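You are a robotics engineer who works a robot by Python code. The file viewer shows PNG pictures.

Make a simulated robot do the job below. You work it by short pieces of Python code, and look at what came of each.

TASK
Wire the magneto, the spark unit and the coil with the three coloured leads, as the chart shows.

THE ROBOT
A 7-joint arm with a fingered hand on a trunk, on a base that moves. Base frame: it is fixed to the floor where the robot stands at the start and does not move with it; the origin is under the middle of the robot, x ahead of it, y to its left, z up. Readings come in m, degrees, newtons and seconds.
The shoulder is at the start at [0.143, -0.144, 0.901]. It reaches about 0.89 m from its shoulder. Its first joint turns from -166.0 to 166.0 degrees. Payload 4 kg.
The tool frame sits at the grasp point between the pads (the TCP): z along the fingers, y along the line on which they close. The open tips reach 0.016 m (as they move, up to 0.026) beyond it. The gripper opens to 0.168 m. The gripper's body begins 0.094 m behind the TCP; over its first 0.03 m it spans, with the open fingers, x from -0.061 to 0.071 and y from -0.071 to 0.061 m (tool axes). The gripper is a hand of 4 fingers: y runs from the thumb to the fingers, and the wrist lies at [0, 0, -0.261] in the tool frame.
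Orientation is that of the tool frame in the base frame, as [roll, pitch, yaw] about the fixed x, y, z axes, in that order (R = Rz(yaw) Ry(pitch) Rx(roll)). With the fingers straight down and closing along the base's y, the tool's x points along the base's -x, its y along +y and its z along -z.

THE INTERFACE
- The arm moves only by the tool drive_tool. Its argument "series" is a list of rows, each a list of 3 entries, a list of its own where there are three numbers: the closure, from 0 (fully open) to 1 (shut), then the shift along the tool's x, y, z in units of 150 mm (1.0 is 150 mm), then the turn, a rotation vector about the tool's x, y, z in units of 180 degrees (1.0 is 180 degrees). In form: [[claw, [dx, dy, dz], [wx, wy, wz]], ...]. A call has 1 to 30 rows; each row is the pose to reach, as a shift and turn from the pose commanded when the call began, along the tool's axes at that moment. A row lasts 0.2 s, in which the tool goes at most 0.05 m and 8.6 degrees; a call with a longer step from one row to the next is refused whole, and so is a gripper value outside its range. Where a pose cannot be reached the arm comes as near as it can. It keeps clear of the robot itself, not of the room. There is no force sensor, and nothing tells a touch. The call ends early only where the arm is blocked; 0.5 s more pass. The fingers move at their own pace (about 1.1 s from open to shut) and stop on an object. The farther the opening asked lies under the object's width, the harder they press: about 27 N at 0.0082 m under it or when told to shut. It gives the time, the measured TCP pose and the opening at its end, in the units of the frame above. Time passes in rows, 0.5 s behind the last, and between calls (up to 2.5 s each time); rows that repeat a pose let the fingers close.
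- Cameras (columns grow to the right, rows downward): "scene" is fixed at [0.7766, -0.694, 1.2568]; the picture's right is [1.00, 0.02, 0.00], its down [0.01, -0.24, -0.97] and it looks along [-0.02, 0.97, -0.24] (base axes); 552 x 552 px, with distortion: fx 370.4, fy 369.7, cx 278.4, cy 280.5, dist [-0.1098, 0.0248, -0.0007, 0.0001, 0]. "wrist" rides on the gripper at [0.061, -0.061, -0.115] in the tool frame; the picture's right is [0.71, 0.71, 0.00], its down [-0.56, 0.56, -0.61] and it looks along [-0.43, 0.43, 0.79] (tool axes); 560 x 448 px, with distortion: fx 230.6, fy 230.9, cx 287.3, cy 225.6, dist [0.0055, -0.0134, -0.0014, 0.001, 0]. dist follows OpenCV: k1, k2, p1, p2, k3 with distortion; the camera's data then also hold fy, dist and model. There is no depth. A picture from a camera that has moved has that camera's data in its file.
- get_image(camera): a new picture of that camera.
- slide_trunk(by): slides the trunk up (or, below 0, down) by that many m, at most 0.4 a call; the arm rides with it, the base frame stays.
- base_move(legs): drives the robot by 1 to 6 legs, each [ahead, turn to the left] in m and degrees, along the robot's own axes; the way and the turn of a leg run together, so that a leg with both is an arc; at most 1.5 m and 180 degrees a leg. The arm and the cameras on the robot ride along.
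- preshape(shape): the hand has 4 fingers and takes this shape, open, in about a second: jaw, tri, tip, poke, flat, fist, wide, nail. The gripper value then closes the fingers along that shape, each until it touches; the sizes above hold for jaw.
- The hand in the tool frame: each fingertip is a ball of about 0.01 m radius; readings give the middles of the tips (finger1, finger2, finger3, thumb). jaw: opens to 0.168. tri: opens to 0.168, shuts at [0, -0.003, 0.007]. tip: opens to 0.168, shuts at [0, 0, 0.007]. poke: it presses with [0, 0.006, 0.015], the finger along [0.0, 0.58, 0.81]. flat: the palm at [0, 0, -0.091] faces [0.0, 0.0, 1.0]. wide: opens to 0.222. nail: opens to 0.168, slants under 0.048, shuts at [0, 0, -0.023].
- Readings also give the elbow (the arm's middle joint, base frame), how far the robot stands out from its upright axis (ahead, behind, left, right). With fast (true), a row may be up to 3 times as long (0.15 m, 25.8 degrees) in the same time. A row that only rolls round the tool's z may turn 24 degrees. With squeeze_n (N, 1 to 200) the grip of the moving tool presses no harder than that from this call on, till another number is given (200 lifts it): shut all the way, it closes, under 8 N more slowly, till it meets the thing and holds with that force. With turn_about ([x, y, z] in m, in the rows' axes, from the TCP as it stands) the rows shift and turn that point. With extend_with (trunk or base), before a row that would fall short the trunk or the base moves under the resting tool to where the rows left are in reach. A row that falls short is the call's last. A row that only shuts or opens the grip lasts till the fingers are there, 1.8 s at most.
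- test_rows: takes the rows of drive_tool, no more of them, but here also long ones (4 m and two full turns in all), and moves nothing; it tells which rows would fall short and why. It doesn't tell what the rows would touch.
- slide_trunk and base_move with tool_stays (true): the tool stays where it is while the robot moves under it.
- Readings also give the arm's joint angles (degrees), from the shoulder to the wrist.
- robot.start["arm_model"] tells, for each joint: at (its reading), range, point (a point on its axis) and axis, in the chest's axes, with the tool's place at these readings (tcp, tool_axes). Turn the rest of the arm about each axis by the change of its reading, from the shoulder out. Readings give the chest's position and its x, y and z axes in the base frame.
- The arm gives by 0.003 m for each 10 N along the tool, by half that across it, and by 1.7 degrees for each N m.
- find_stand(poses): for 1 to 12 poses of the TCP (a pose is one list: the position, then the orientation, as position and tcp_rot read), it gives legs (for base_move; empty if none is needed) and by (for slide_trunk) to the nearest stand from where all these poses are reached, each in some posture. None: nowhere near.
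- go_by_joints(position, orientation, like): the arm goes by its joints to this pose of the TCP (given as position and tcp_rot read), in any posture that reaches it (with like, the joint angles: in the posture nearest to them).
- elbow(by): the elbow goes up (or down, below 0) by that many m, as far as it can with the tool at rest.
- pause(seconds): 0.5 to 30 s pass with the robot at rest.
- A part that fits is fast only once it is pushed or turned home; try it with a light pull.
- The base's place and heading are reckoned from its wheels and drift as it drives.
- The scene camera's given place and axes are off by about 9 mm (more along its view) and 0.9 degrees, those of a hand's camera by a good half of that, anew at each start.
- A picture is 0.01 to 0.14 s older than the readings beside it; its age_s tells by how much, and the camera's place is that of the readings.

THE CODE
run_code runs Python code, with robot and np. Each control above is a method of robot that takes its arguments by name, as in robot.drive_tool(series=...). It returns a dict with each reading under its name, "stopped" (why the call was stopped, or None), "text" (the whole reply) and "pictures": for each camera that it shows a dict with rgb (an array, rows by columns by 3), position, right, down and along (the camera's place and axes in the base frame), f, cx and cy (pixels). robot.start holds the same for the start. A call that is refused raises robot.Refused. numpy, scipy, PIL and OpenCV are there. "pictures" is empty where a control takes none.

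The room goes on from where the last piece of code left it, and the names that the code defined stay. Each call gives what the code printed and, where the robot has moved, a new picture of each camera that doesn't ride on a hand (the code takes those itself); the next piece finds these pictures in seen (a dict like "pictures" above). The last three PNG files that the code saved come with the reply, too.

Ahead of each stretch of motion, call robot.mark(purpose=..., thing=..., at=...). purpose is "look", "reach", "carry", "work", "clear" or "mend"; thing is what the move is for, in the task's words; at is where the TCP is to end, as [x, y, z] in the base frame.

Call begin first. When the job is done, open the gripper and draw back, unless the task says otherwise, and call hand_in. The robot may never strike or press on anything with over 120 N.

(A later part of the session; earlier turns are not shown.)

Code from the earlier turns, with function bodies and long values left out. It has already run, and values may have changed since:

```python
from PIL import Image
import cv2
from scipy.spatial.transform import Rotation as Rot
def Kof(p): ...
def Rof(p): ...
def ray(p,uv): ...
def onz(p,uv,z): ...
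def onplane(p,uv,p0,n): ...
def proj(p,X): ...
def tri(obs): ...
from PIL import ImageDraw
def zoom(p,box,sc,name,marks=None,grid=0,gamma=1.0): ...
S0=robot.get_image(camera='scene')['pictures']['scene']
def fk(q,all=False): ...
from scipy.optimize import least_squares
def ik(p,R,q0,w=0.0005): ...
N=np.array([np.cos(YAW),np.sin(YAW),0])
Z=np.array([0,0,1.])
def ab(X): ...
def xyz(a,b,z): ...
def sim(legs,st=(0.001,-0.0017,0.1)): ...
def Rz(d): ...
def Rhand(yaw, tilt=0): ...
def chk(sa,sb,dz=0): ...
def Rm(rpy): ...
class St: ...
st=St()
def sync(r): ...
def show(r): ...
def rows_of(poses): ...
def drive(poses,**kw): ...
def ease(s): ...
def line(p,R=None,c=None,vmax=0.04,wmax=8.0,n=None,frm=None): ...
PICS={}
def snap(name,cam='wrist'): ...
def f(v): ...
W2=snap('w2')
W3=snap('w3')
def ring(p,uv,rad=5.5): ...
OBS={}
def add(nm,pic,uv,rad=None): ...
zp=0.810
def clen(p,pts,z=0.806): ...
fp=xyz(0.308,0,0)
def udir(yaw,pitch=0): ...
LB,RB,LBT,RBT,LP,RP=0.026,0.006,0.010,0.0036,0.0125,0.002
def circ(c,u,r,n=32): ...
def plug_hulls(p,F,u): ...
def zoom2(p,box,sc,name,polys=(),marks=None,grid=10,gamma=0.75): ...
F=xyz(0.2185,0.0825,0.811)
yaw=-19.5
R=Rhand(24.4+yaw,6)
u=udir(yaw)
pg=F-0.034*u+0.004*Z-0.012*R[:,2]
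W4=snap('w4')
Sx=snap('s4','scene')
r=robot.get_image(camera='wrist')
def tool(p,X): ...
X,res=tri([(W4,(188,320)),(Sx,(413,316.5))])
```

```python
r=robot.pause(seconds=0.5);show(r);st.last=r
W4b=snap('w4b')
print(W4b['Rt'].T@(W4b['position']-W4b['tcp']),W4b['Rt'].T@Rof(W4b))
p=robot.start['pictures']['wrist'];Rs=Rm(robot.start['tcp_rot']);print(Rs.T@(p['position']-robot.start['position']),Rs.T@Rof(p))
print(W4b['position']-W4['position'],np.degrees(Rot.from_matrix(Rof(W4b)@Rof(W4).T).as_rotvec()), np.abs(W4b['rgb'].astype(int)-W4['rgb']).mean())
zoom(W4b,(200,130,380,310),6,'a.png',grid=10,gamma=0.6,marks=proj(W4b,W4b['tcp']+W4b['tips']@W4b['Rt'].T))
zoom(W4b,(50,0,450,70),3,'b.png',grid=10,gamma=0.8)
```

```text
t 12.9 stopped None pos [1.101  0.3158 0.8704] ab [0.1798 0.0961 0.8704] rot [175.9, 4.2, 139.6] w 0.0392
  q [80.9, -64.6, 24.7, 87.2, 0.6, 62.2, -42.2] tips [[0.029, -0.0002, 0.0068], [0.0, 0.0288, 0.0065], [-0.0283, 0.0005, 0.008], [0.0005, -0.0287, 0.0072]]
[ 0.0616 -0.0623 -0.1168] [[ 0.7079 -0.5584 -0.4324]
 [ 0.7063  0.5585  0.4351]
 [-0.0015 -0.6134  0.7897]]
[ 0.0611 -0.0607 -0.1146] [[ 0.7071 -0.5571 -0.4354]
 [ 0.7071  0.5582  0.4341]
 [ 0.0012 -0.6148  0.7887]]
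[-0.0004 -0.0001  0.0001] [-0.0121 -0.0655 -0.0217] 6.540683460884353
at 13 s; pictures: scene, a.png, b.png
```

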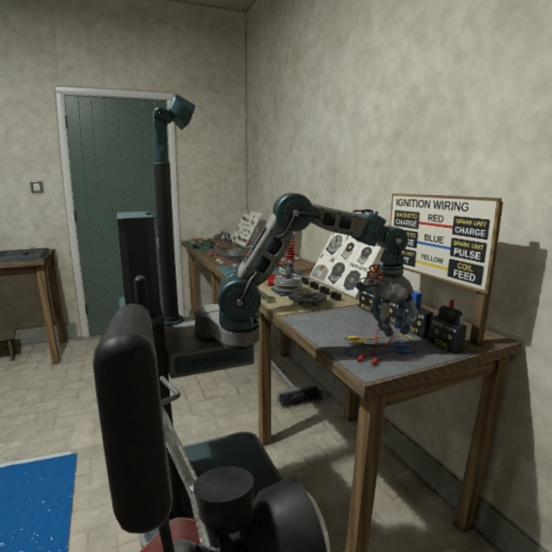

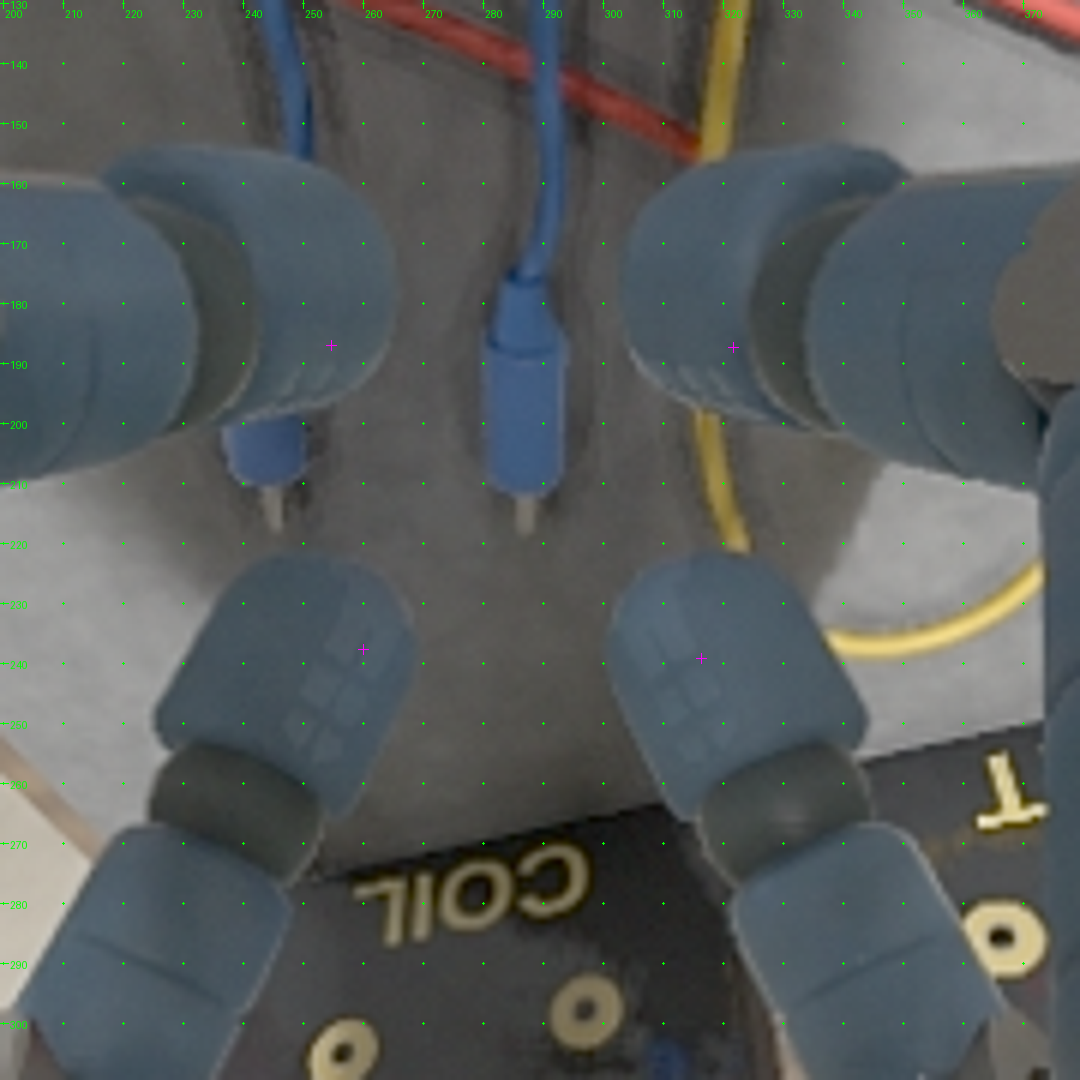

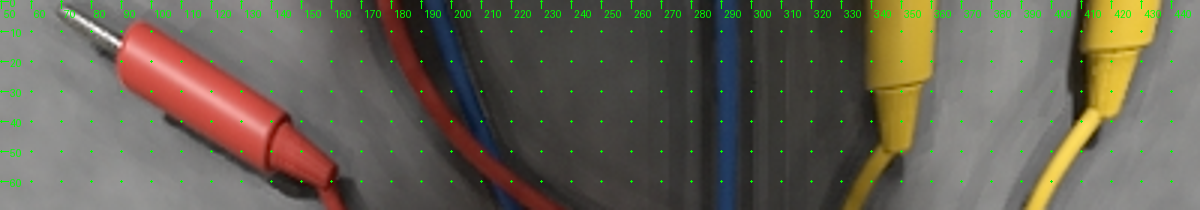

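```python
MP=np.array([0.0611,-0.0611,-0.115]); MR=np.array([[.7071,-.5577,-.4347],[.7071,.5577,.4347],[0,-.6148,.7887]])
U_,_,V_=np.linalg.svd(MR);MR=U_@V_
def campose_tool(p):
    U_,_,V_=np.linalg.svd(Rof(p));Rt=U_@V_@MR.T;return np.array(p['position'])-Rt@MP,Rt
for k,uv,rad in (('c1',(297,298),9),('c2',(256.5,305),9),('s1',(521.5,258),14)): print(k,add(k,'w4b',uv,rad))
add('s4','w4b',(366.3,285.7))
for k,a,b,c in (('y1end',(188,191.5),(294,188),(415.5,37)),('y2end',(167.5,188),(265.5,189.3),(347.5,48.5)),('r2end',None,(181,186.7),(158.5,58.5)),('r2front',None,(155.2,171.2),(88.5,16)),('b1end',None,(241.5,235.5),(286.7,175.5))):
    if a:add(k,'w2',a)
    add(k,'w3',b);add(k,'w4b',c)
def cal(p,x,dp=None):
    t,Rt=campose_tool(p);q=dict(p)
    if dp is not None: t=t+dp[:3];Rt=Rot.from_rotvec(dp[3:]).as_matrix()@Rt
    Rc=Rt@MR@Rot.from_rotvec(x[3:6]).as_matrix()
    q['position']=t+Rt@(MP+x[:3]);q['right'],q['down'],q['along']=Rc.T;q['t']=t;q['Rtc']=Rt;return q
TIES=[('w4b',[-0.0286,0,0.007],(254.5,237.5)),('w4b',[0,0.0286,0.007],(314.5,237.5)),('w4b',[0,-0.0286,0.007],(249,181)),('w4b',[0.0286,0,0.007],(318.8,181)),
      ('w2',[-0.093,0,0.007],(200.5,279)),('w2',[0,0.093,0.007],(370.5,279))]
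SOCK=['m1','m2','m3','s1','s2','s3','s4','c1','c2']
def BA(sp=0.0005,sr=0.001,verbose=True):
    names=list(OBS);pics=sorted({k for o in OBS.values() for k in o})
    X0=[]
    for nm in names:
        o=OBS[nm]
        X0.append(tri([(PICS[k],v) for k,v in o.items()])[0] if len(o)>1 else onplane(PICS[list(o)[0]],list(o.values())[0],xyz(0.308,0,0),N))
    def unpack(v): return v[:6],v[6:9],v[9:9+6*len(pics)].reshape(-1,6),v[9+6*len(pics):].reshape(-1,3)
    def f(v,pr=False):
        x,pl,dp,X=unpack(v);cs={k:cal(PICS[k],x,dp[i]) for i,k in enumerate(pics)};res=[x[:3]/0.004,x[3:]/0.008,dp[:,:3].ravel()/sp,dp[:,3:].ravel()/sr]
        for nm,Xi in zip(names,X):
            for k,uv in OBS[nm].items():
                e=proj(cs[k],Xi)[0]-uv;res.append(e/(0.25 if nm in SOCK else 0.7))
                if pr:print('   ',nm,k,np.round(e,2))
            if nm in SOCK:
                A=ab(Xi);res.append([(A[0]-pl[0]-pl[1]*(A[1]-0.25))/0.0004,(A[2]-pl[2])/0.0002])
        for k,Xt,uv in TIES:
            c=cal(PICS[k],x);e=proj(c,c['t']+c['Rtc']@np.array(Xt))[0]-uv;res.append(e/np.array([1.,2.5]))
            if pr:print('    tie',k,np.round(e,2))
        return np.concatenate([np.ravel(r) for r in res])
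    s=least_squares(f,np.r_[np.zeros(6),0.308,0,0.852,np.zeros(6*len(pics)),np.ravel(X0)],x_scale=0.001)
    x,pl,dp,X=unpack(s.x);cov=np.sqrt(np.diag(np.linalg.inv(s.jac.T@s.jac)))
    print('cost',2*s.cost,len(s.fun)-len(s.x),'cam mm',x[:3]*1000,'deg',np.degrees(x[3:]),'sd',cov[:3]*1000,np.degrees(cov[3:6]));print('plane',pl,cov[6:9])
    if verbose:f(s.x,True)
    for k,d in zip(pics,dp):print(' ',k,np.round(d[:3]*1000,2),np.round(np.degrees(d[3:]),2))
    for nm,Xi in zip(names,X):print(' ',nm,ab(Xi))
    return x,dict(zip(names,X)),dict(zip(pics,dp))
XC,PTS,DP=BA()
for k in ('w2','w3','w4','w4b'): print(k,(campose_tool(PICS[k])[0]-PICS[k]['tcp'])*1000)
```

```text
c1 [297.2933 298.1528]
c2 [256.3145 305.4649]
s1 [521.34  257.802]
cost 34.51889952216314 37 cam mm [-2.6283  6.2965  5.3971] deg [-0.0934 -0.2995 -0.1119] sd [0.6663 0.7534 1.1025] [0.2235 0.1279 0.2289]
plane [ 0.3202 -0.0039  0.8425] [0.0017 0.006  0.0015]
    m1 w2 [0.   0.03]
    m2 w2 [-0.   -0.09]
    m3 w2 [0.   0.01]
    s1 w2 [-0.04 -0.01]
    s1 w4b [ 0.01 -0.03]
    s4 w2 [-0.03  0.01]
    s4 w3 [ 0.16 -0.17]
    s4 w4b [-0.06  0.19]
    s2 w3 [0.01 0.05]
    s3 w3 [0.   0.02]
    c1 w3 [ 0.22 -0.1 ]
    c1 w4b [-0.14  0.05]
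    c2 w3 [-0.19 -0.05]
    c2 w4b [ 0.11 -0.04]
    y1end w2 [0.25 0.57]
    y1end w3 [-0.24 -0.22]
    y1end w4b [-0.02 -0.05]
    y2end w2 [0.42 0.58]
    y2end w3 [-0.08  0.06]
    y2end w4b [-0.15 -0.15]
    r2end w3 [ 0.09 -0.02]
    r2end w4b [-0.04  0.01]
    r2front w3 [-1.88  0.82]
    r2front w4b [ 0.82 -0.4 ]
    b1end w3 [0.1 0.1]
    b1end w4b [-0.06 -0.05]
    tie w4b [-0.22 -1.18]
    tie w4b [ 0.47 -1.04]
    tie w4b [-1.25  0.27]
    tie w4b [1.44 0.31]
    tie w2 [1.43 0.93]
    tie w2 [-1.7   1.55]
  w2 [0.2  0.14 0.06] [ 0.01 -0.02  0.01]
  w3 [-0.27 -0.38 -0.01] [-0.03  0.03  0.02]
  w4b [ 0.06  0.24 -0.05] [ 0.03 -0.02 -0.02]
  m1 [0.3194 0.4366 0.8425]
  m2 [0.3197 0.3888 0.8426]
  m3 [0.3198 0.3407 0.8425]
  s1 [0.3202 0.2726 0.8425]
  s4 [0.3205 0.1347 0.8425]
  s2 [0.3202 0.227  0.8425]
  s3 [0.3204 0.1811 0.8425]
  c1 [0.321  0.059  0.8426]
  c2 [0.3212 0.0086 0.8426]
  y1end [0.1307 0.1931 0.8031]
  y2end [0.1231 0.1554 0.803 ]
  r2end [0.0893 0.0479 0.8044]
  r2front [0.0599 0.0279 0.809 ]
  b1end [0.192  0.0927 0.8021]
w2 [-1.1086  0.0939  0.462 ]
w3 [-0.4869  0.6256  0.3163]
w4 [-1.5416 -0.4445  1.4561]
w4b [-1.5176 -0.4036  1.4654]
at 13 s; pictures: none, as the robot has not moved
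```

```python
zoom(W4b,(100,130,300,370),5,'a.png',grid=10,gamma=0.6)
zoom(W4b,(270,130,470,370),5,'b.png',grid=10,gamma=0.6)
Sx=snap('s4b','scene');zoom(Sx,(365,275,430,345),15,'c.png',grid=5,gamma=0.6)
```

```text
at 13 s; pictures: a.png, b.png, c.png
```

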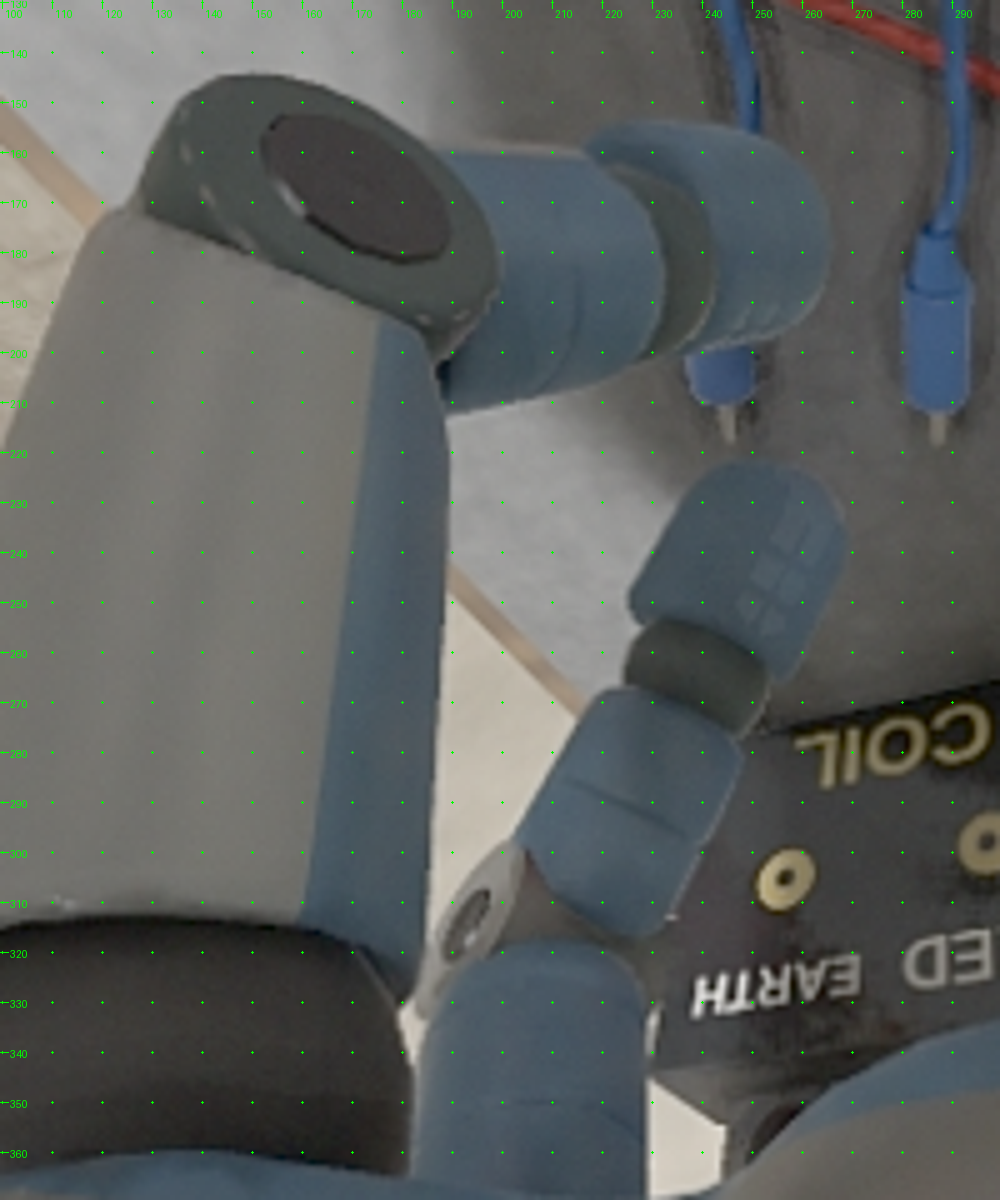

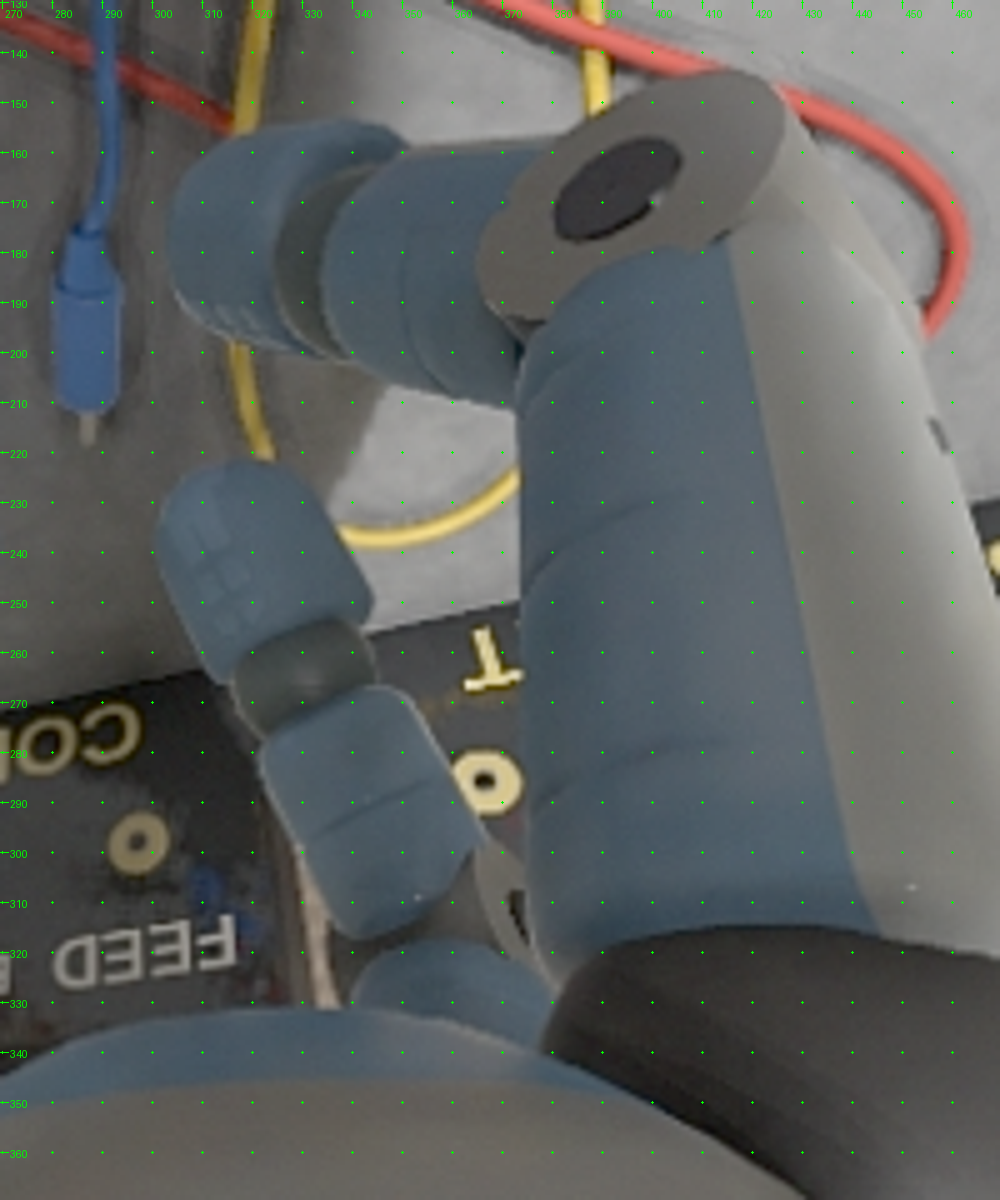

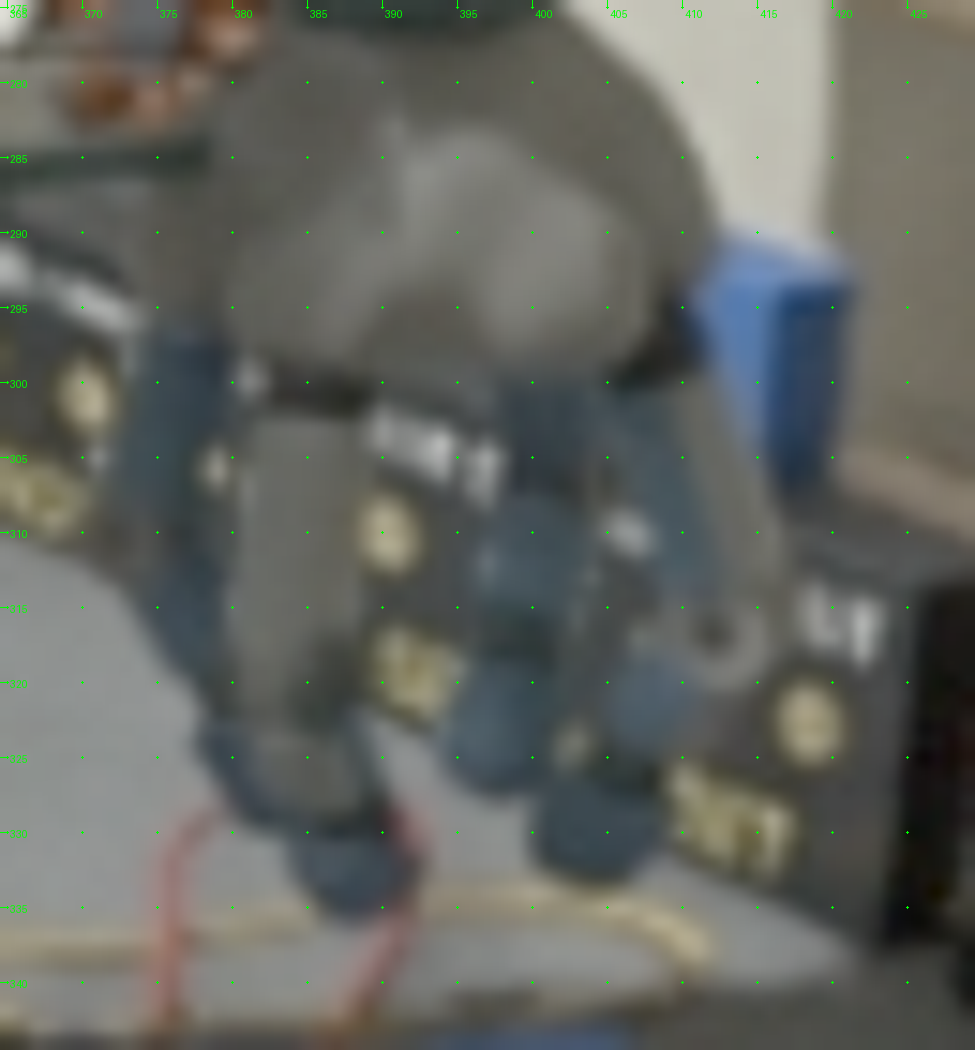

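```python
def tcam(x):
    p=dict(W4b);Rc=MR@Rot.from_rotvec(x[3:6]).as_matrix();p['position']=MP+x[:3];p['right'],p['down'],p['along']=Rc.T;return p
for back in (0,0.004,0.008):
    x=XC.copy();x[:3]-=back*MR[:,2];c=tcam(x)
    def f(v):
        r,z,w,w2=v
        return (proj(c,[[-r,-w,z],[w,r,z],[r,-w,z],[w2,-r,z]])-np.array([(193.3,314.3),(374,314.3),(393,167),(171,167.5)])).ravel()
    s=least_squares(f,[0.06,-0.035,0.012,0.013],x_scale=0.001);print(back,s.x,np.round(s.fun,1))
    print('  dip joint',onplane(c,(238.5,264),[0,0,0],np.array([0,1.,0])),onplane(c,(330,264),[0,0,0],np.array([1.,0,0])),'tip',onplane(c,(252,238),[0,0,0],np.array([0,1.,0])),onplane(c,(316.5,238),[0,0,0],np.array([1.,0,0])))
    cw=cal(W3,x);cw2=cal(W2,x)
    S=tri([(cw,OBS['s4']['w3']),(cal(W4b,x),OBS['s4']['w4b']),(cw2,OBS['s4']['w2'])])[0]
    print('  socket',ab(S),'top edge',ab(onplane(cw2,(288,284.5),S,N))[2]-S[2],ab(onplane(cw,(330,315.3),S,N))[2]-S[2],'bottom',ab(onplane(cal(W4b,x),(280,269.7),S,N))[2]-S[2])
```

```text
0 [ 0.0599 -0.0404  0.0098  0.0101] [ 0.3 -0.5  0.2  0.4 -0.8  0.6 -0.8 -0.6]
  dip joint [-0.0411  0.     -0.0096] [-0.      0.0408 -0.0096] tip [-0.031   0.      0.0073] [0.     0.0301 0.0067]
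  socket [0.3203 0.1347 0.8426] top edge 0.03561575801766448 0.0394995770951152 bottom -0.04331392036798787
0.004 [ 0.0618 -0.0414  0.0101  0.0104] [ 0.4 -0.5  0.4  0.3 -0.6  0.6 -0.7 -0.5]
  dip joint [-0.0426  0.     -0.0096] [ 0.      0.0419 -0.0098] tip [-0.0321  0.      0.0078] [0.     0.0309 0.007 ]
  socket [0.3166 0.1356 0.8465] top edge 0.035780507331312994 0.03951361663447317 bottom -0.04350963146160869
0.008 [ 0.0636 -0.0424  0.0105  0.0106] [ 0.5 -0.6  0.6  0.3 -0.4  0.5 -0.5 -0.4]
  dip joint [-0.044   0.     -0.0096] [ 0.      0.043  -0.0099] tip [-0.0332  0.      0.0084] [0.     0.0317 0.0073]
  socket [0.3129 0.1364 0.8504] top edge 0.03594525664496129 0.039527656173830694 bottom -0.043705342555229176
at 13 s; pictures: none, as the robot has not moved
```

```python
cw=cal(W4b,XC,DP['w4b']);c3=cal(W3,XC,DP['w3'])
ZA=0.803
print('red',[ab(onz(cw,u,ZA)) for u in [(69,3),(88,15.5),(139,47.3),(158.5,58.5)]])
Xr=np.array([onz(cw,u,ZA) for u in [(69,3),(88,15.5),(139,47.3),(158.5,58.5)]]);print(np.linalg.norm(np.diff(Xr,axis=0),axis=1))
print('dia',np.linalg.norm(onz(cw,(338.3,20),ZA)-onz(cw,(360,17),ZA)),np.linalg.norm(onz(cw,(280.2,200),ZA)-onz(cw,(293.6,200),ZA)))
rear=onz(cw,(286.8,188.3),ZA+RB);front=onz(cw,(287,212),ZA+RB);print(ab(rear),ab(front),np.linalg.norm(front-rear),ab(onz(cw,(287,218.3),ZA+0.001)))
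d=ab(front)-ab(rear);yaw=np.degrees(np.arctan2(d[1],d[0]));print(yaw)
LB=0.026;F=(front+rear)/2+udir(yaw)*LB/2-RB*Z
zoom2(cw,(260,165,315,230),14,'a.png',plug_hulls(cw,F,udir(yaw)))
ur=Xr[1]-Xr[2];ur/=np.linalg.norm(ur)
zoom2(cw,(60,0,180,75),8,'b.png',plug_hulls(cw,Xr[1],ur))
```

```text
red [array([0.0498, 0.0179, 0.803 ]), array([0.0583, 0.0235, 0.803 ]), array([0.0807, 0.0401, 0.803 ]), array([0.0892, 0.0472, 0.803 ])]
[0.0102 0.0278 0.0112]
dia 0.011761550295928831 0.012355078189270804
[0.1999 0.0901 0.809 ] [0.2248 0.0813 0.809 ] 0.026434889239448346 [0.2365 0.0771 0.804 ]
-19.40270440561917
at 13 s; pictures: a.png, b.png
```

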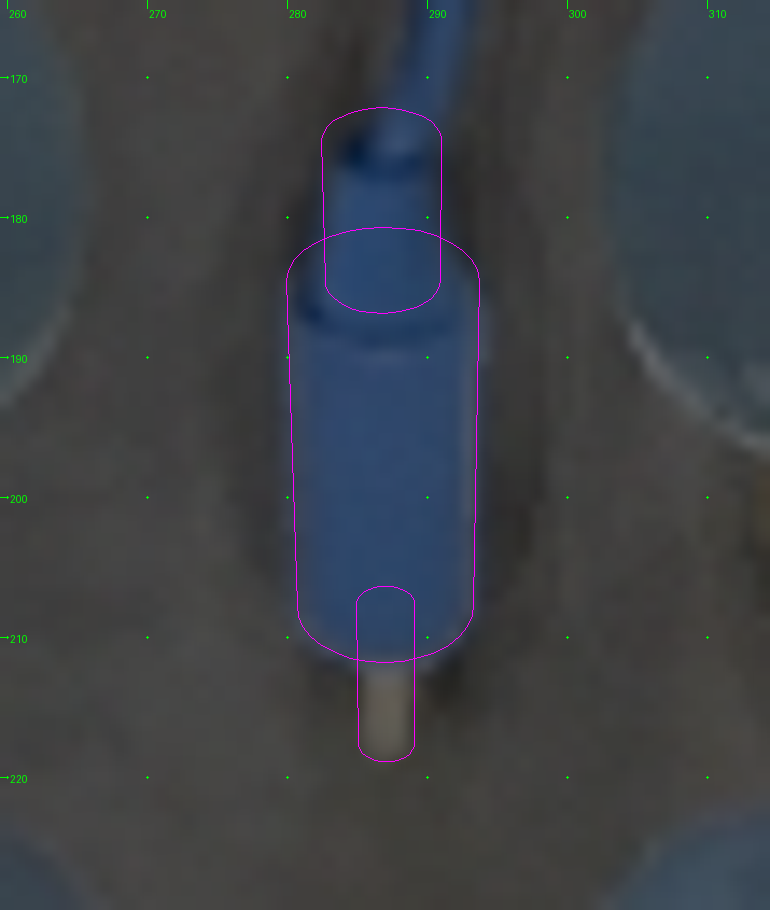

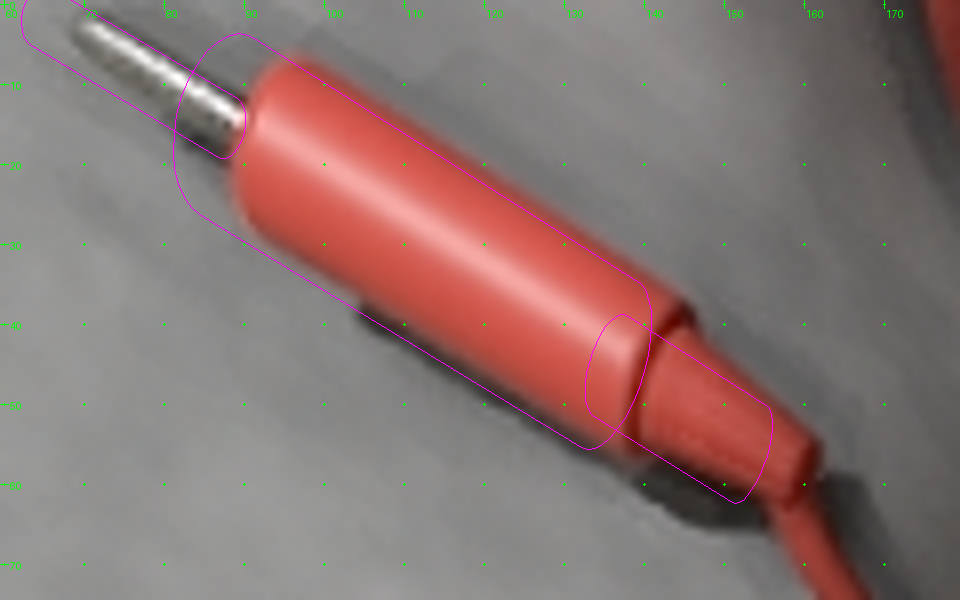

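```python
def grasp_pose(F,yaw,th,zt,s=0.021,dr=0.020):
    R=Rhand(24.4+yaw,th);u=udir(yaw)
    c=F-(s+0.0142)*u;c[2]=zt+0.009+dr*np.sin(np.radians(th))
    return c-0.007*R[:,2],R
Fb1,yb1=F.copy(),-19.4
pg,R=grasp_pose(Fb1,yb1,4,0.8005)
bias=st.p-cw['t'];print('bias',bias,'move',pg-cw['t'])
r=drive(line(pg+bias,R,0.77,vmax=0.02))
W5=snap('w5');c5=cal(W5,XC);print('cam-derived err',(c5['t']-pg)*1000)
zoom2(c5,(210,150,360,300),7,'a.png',plug_hulls(c5,Fb1,udir(yb1)))
zoom(W5,(0,0,560,448),2.2,'b.png',grid=40,gamma=0.8)
Sx=snap('s5','scene');zoom(Sx,(365,300,430,365),15,'c.png',grid=5,gamma=0.6)
```

```text
bias [ 0.0025  0.0003 -0.0001] move [ 0.0128  0.0021 -0.0539]
t 14.2 stopped None pos [1.1116 0.3177 0.823 ] ab [0.1902 0.0935 0.823 ] rot [177.0, 2.3, 139.9] w 0.0401
  q [78.6, -61.5, 31.8, 86.3, -0.6, 58.2, -42.2] tips [[0.0288, 0.0001, 0.0059], [0.0, 0.0288, 0.0065], [-0.0283, 0.0005, 0.008], [0.0005, -0.0287, 0.0072]]
  err mm [-3.3 -0.4  5.2] deg [ 0.47  0.29 -0.02]
cam-derived err [-0.8734  0.0822  4.2654]
at 15 s; pictures: scene, a.png, b.png, c.png
```

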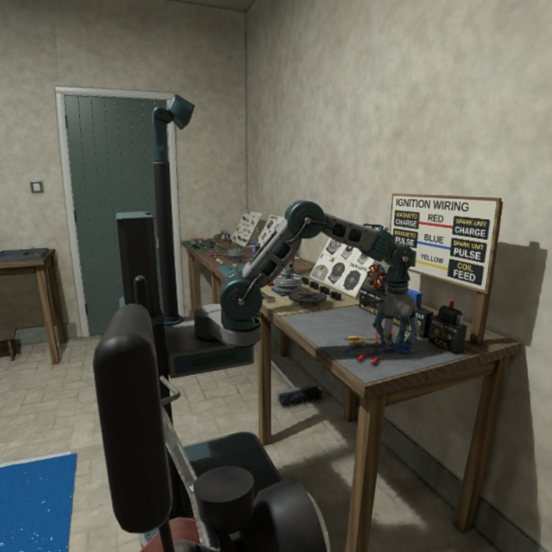

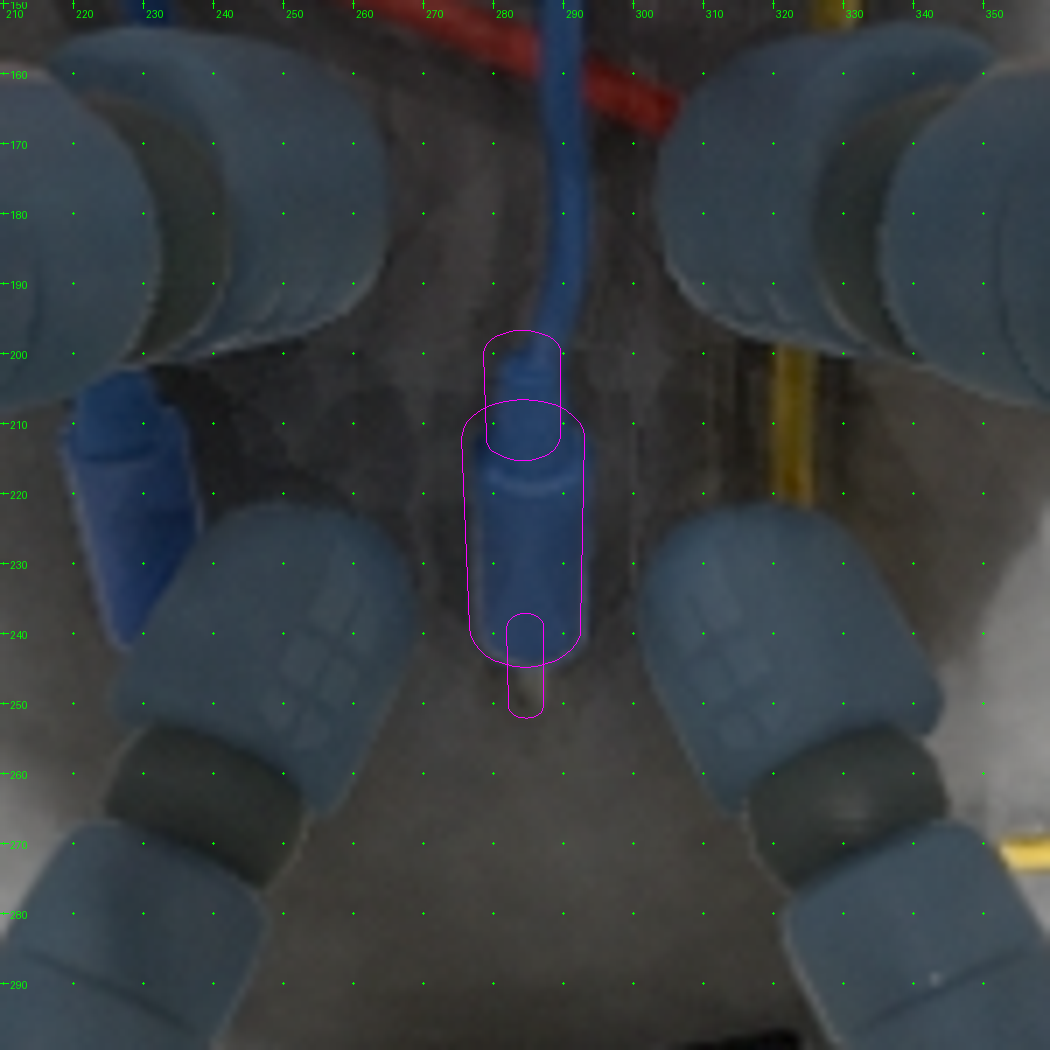

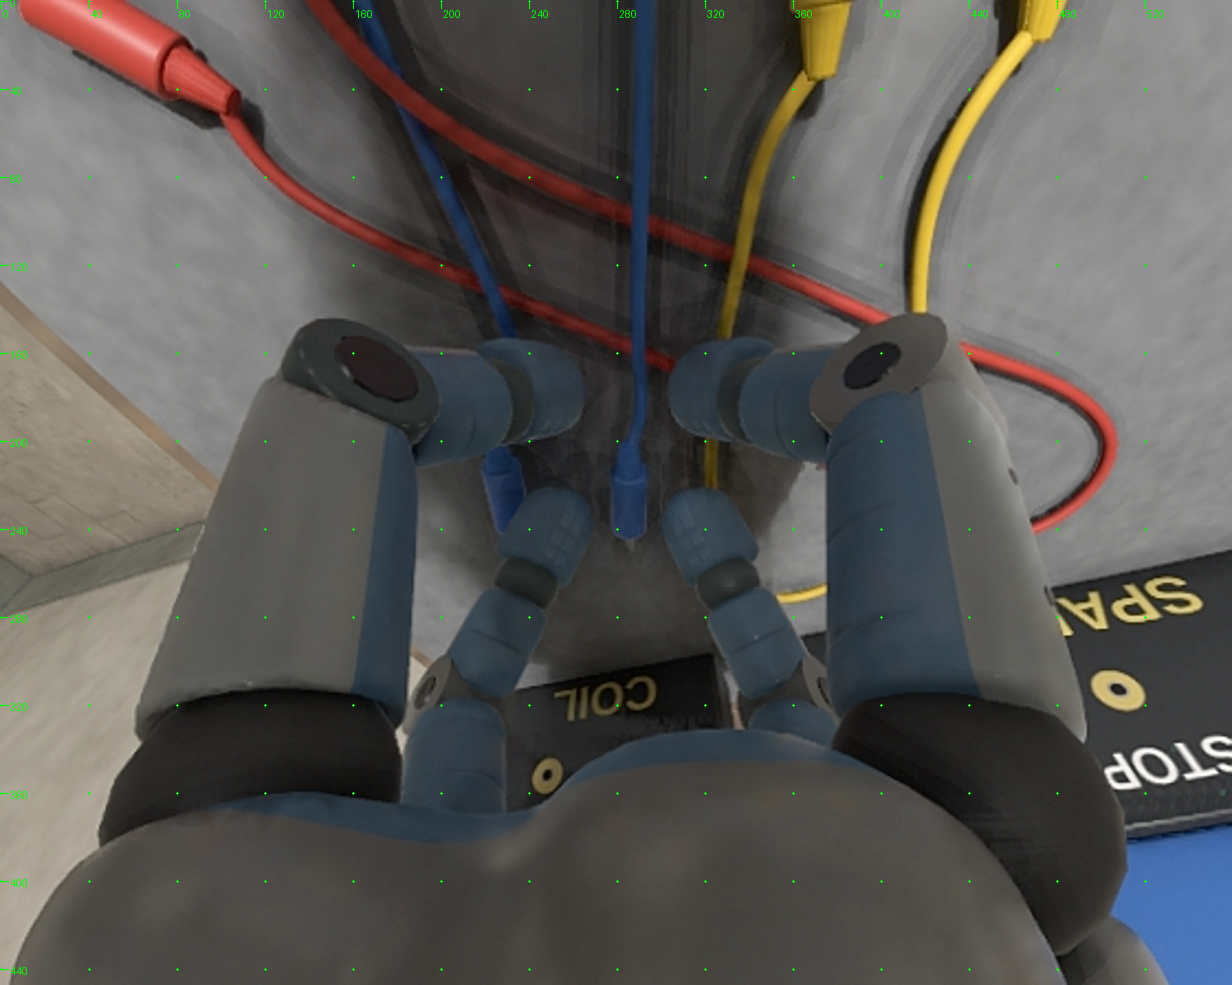

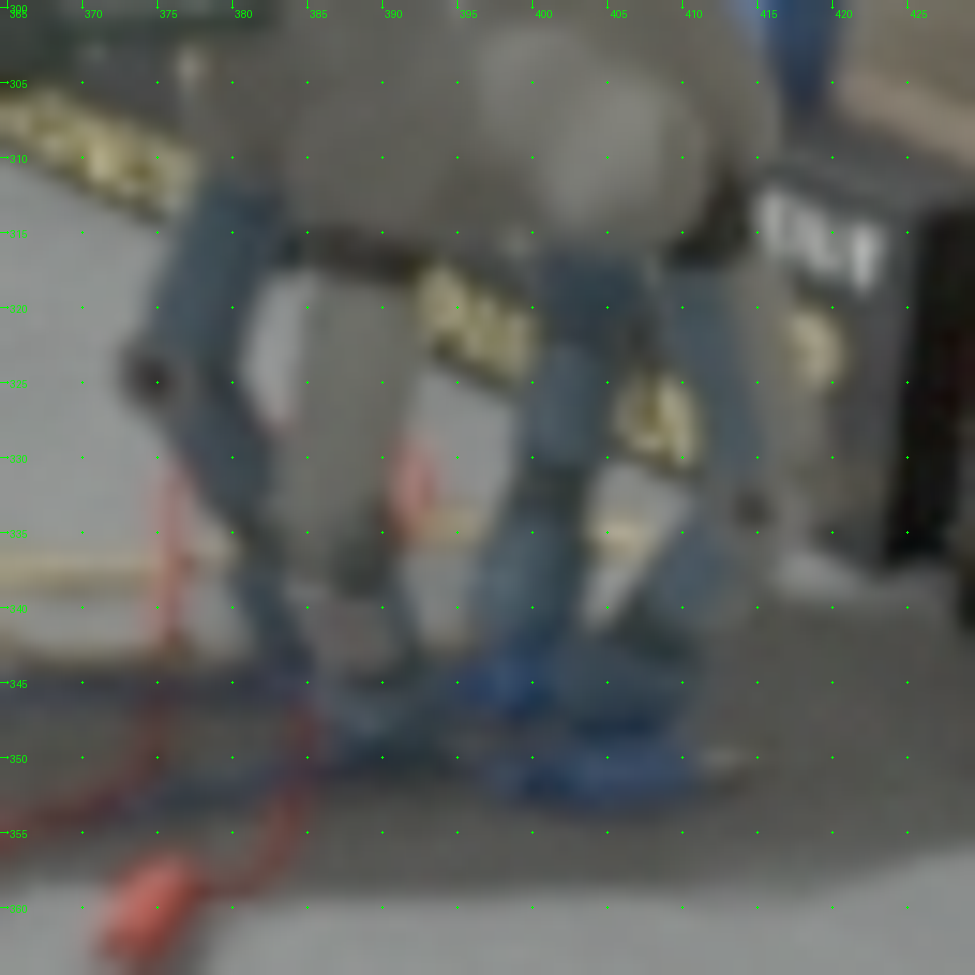

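```python
print(add('s2','w5',(508.5,314),15),add('c2','w5',(249,352.5),10))
add('y1end','w5',(471,15.5));add('y2end','w5',(372.5,33.5));add('r2end','w5',(106,46.5));add('b1end','w5',(285.5,201.5))
OBS.pop('r2front',None)
XC,PTS,DP=BA(verbose=False)
# scene sockets from an average of the still pictures
SS={nm:ring(S0,uv,3.4) for nm,uv in dict(m1=(362.5,298),m2=(370,301),m3=(378.3,304.5),s1=(390.3,310),s2=(399,314),s3=(408.5,318),s4=(418.5,322.5),c1=(436,330.3),c2=(449,336)).items()}
print(SS)
from scipy.optimize import least_squares as lsq
def scam(v):
    p=dict(S0);p['position']=S0['position']+v[:3];Rc=Rot.from_rotvec(v[3:6]).as_matrix()@Rof(S0);p['right'],p['down'],p['along']=Rc.T;return p
s=lsq(lambda v:np.r_[np.concatenate([(proj(scam(v),PTS[k])[0]-SS[k])/0.2 for k in SS]),v[:3]/0.015,v[3:]/0.02],np.zeros(6),x_scale=0.01);SV=s.x;print(SV,np.round(s.fun[:18]*.2,2))
SC=scam(SV)
def tipsw(c,tips): return c['t']+np.array(tips)@c['Rtc'].T
c4=cal(W4b,XC,DP['w4b']);c3=cal(W3,XC,DP['w3']);c5=cal(W5,XC,DP['w5'])
def balls(cam,P_,r=0.009):
    out=[]
    for X in P_:
        d=X-cam['position'];d/=np.linalg.norm(d);out.append(proj(cam,circ(X,d,r,20)))
    return out
zoom2(PICS['s4b'],(370,310,415,345),22,'a.png',balls(SC,tipsw(c4,W4b['tips'])),grid=5,gamma=0.6)
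zoom2(PICS['s3'],(303,272,383,308),14,'b.png',balls(SC,tipsw(c3,W3['tips'])),grid=5,gamma=0.6)
```

```text
[507.7426 313.6187] [249.1137 353.1594]
cost 35.1172745000522 48 cam mm [-2.9716  5.8053  5.4941] deg [-0.1476 -0.0819 -0.0791] sd [0.6444 0.716  1.0687] [0.1873 0.1093 0.2123]
plane [ 0.3215 -0.0033  0.8421] [0.0014 0.0058 0.0013]
  w2 [0.2  0.1  0.24] [-0.   -0.03  0.01]
  w3 [-0.24 -0.23 -0.26] [-0.02  0.02 -0.  ]
  w4b [ 0.22  0.72 -0.14] [0. 0. 0.]
  w5 [-0.18 -0.58  0.17] [ 0.03  0.   -0.01]
  m1 [0.3209 0.438  0.8421]
  m2 [0.3211 0.3902 0.8421]
  m3 [0.3212 0.3419 0.8421]
  s1 [0.3214 0.2742 0.8422]
  s4 [0.3217 0.1355 0.8421]
  s2 [0.3216 0.2276 0.842 ]
  s3 [0.3217 0.1819 0.8421]
  c1 [0.3221 0.0596 0.8421]
  c2 [0.3224 0.0093 0.8422]
  y1end [0.1306 0.1935 0.8038]
  y2end [0.124  0.1559 0.8015]
  r2end [0.0899 0.0475 0.8022]
  b1end [0.1932 0.0929 0.8009]
{'m1': array([362.6278, 297.9514]), 'm2': array([370.3906, 301.0463]), 'm3': array([378.3596, 304.7326]), 's1': array([390.4114, 310.1173]), 's2': array([399.1942, 314.1493]), 's3': array([408.5914, 318.3909]), 's4': array([418.4719, 322.766 ]), 'c1': array([436.2272, 330.7929]), 'c2': array([449.0517, 336.5092])}
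[ 0.0021 -0.0081  0.0029 -0.0061 -0.0065 -0.0049] [ 0.18 -0.13 -0.08  0.12 -0.07  0.02 -0.07  0.01  0.05  0.03 -0.09 -0.09 -0.02  0.04  0.02 -0.02  0.07  0.01]
at 15 s; pictures: a.png, b.png
```

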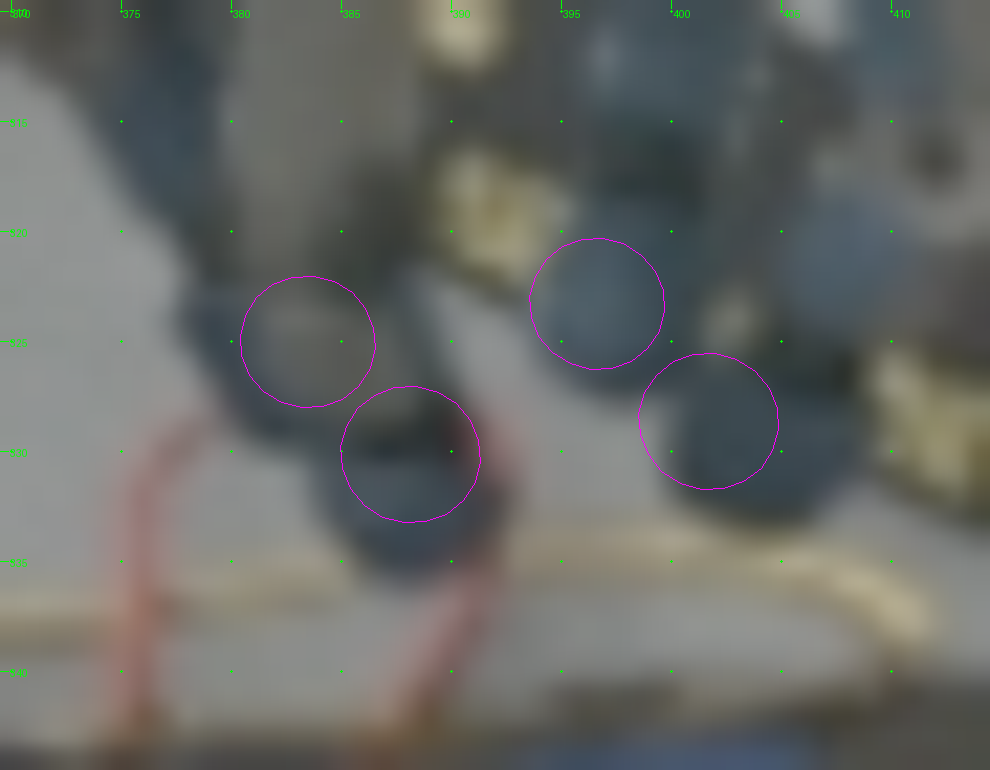

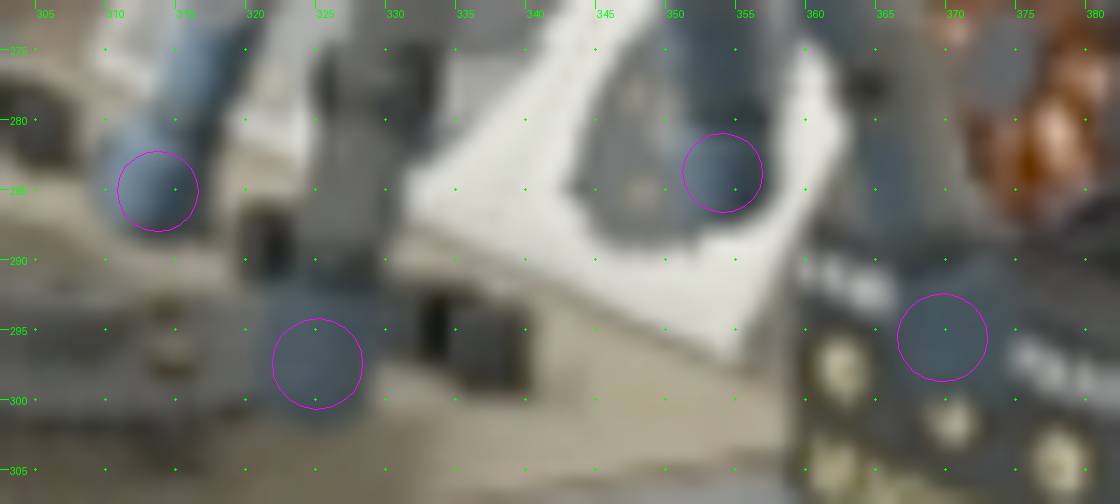

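```python
u=udir(yb1);p0=st.p.copy();R=st.R.copy();p1=p0-0.0015*u
poses=[(p1+0.0045*Z,R,0.77),(p1+0.0045*Z,R,0.82),(p1+0.003*Z,R,0.83),(p1+0.0*Z,R,0.84),(p1,R,0.85),(p1,R,1.0)]
r=drive(poses,squeeze_n=15)
W6=snap('w6');c6=cal(W6,XC);print('cam-derived',c6['t'],(c6['t']-(st.p-bias))*1000)
zoom2(c6,(230,170,340,290),9,'a.png',plug_hulls(c6,Fb1,udir(yb1)))
zoom(W6,(0,0,560,448),2.2,'b.png',grid=40,gamma=0.8)
```

```text
t 17.8 stopped None pos [1.112  0.3155 0.8202] ab [0.1897 0.0913 0.8202] rot [177.3, 2.5, 139.8] w 0.0101
  q [78.5, -61.6, 31.7, 86.8, 0.3, 57.8, -42.6] tips [[0.0249, -0.0005, 0.005], [0.0001, 0.0223, 0.0062], [-0.0199, 0.0, 0.0063], [0.0003, -0.0053, 0.0064]]
  err mm [-1.4 -2.5  2.4] deg [ 0.11  0.33 -0.14]
cam-derived [1.1129 0.3165 0.8205] [ 1.98   -1.1157  2.6692]
at 18 s; pictures: scene, a.png, b.png
```

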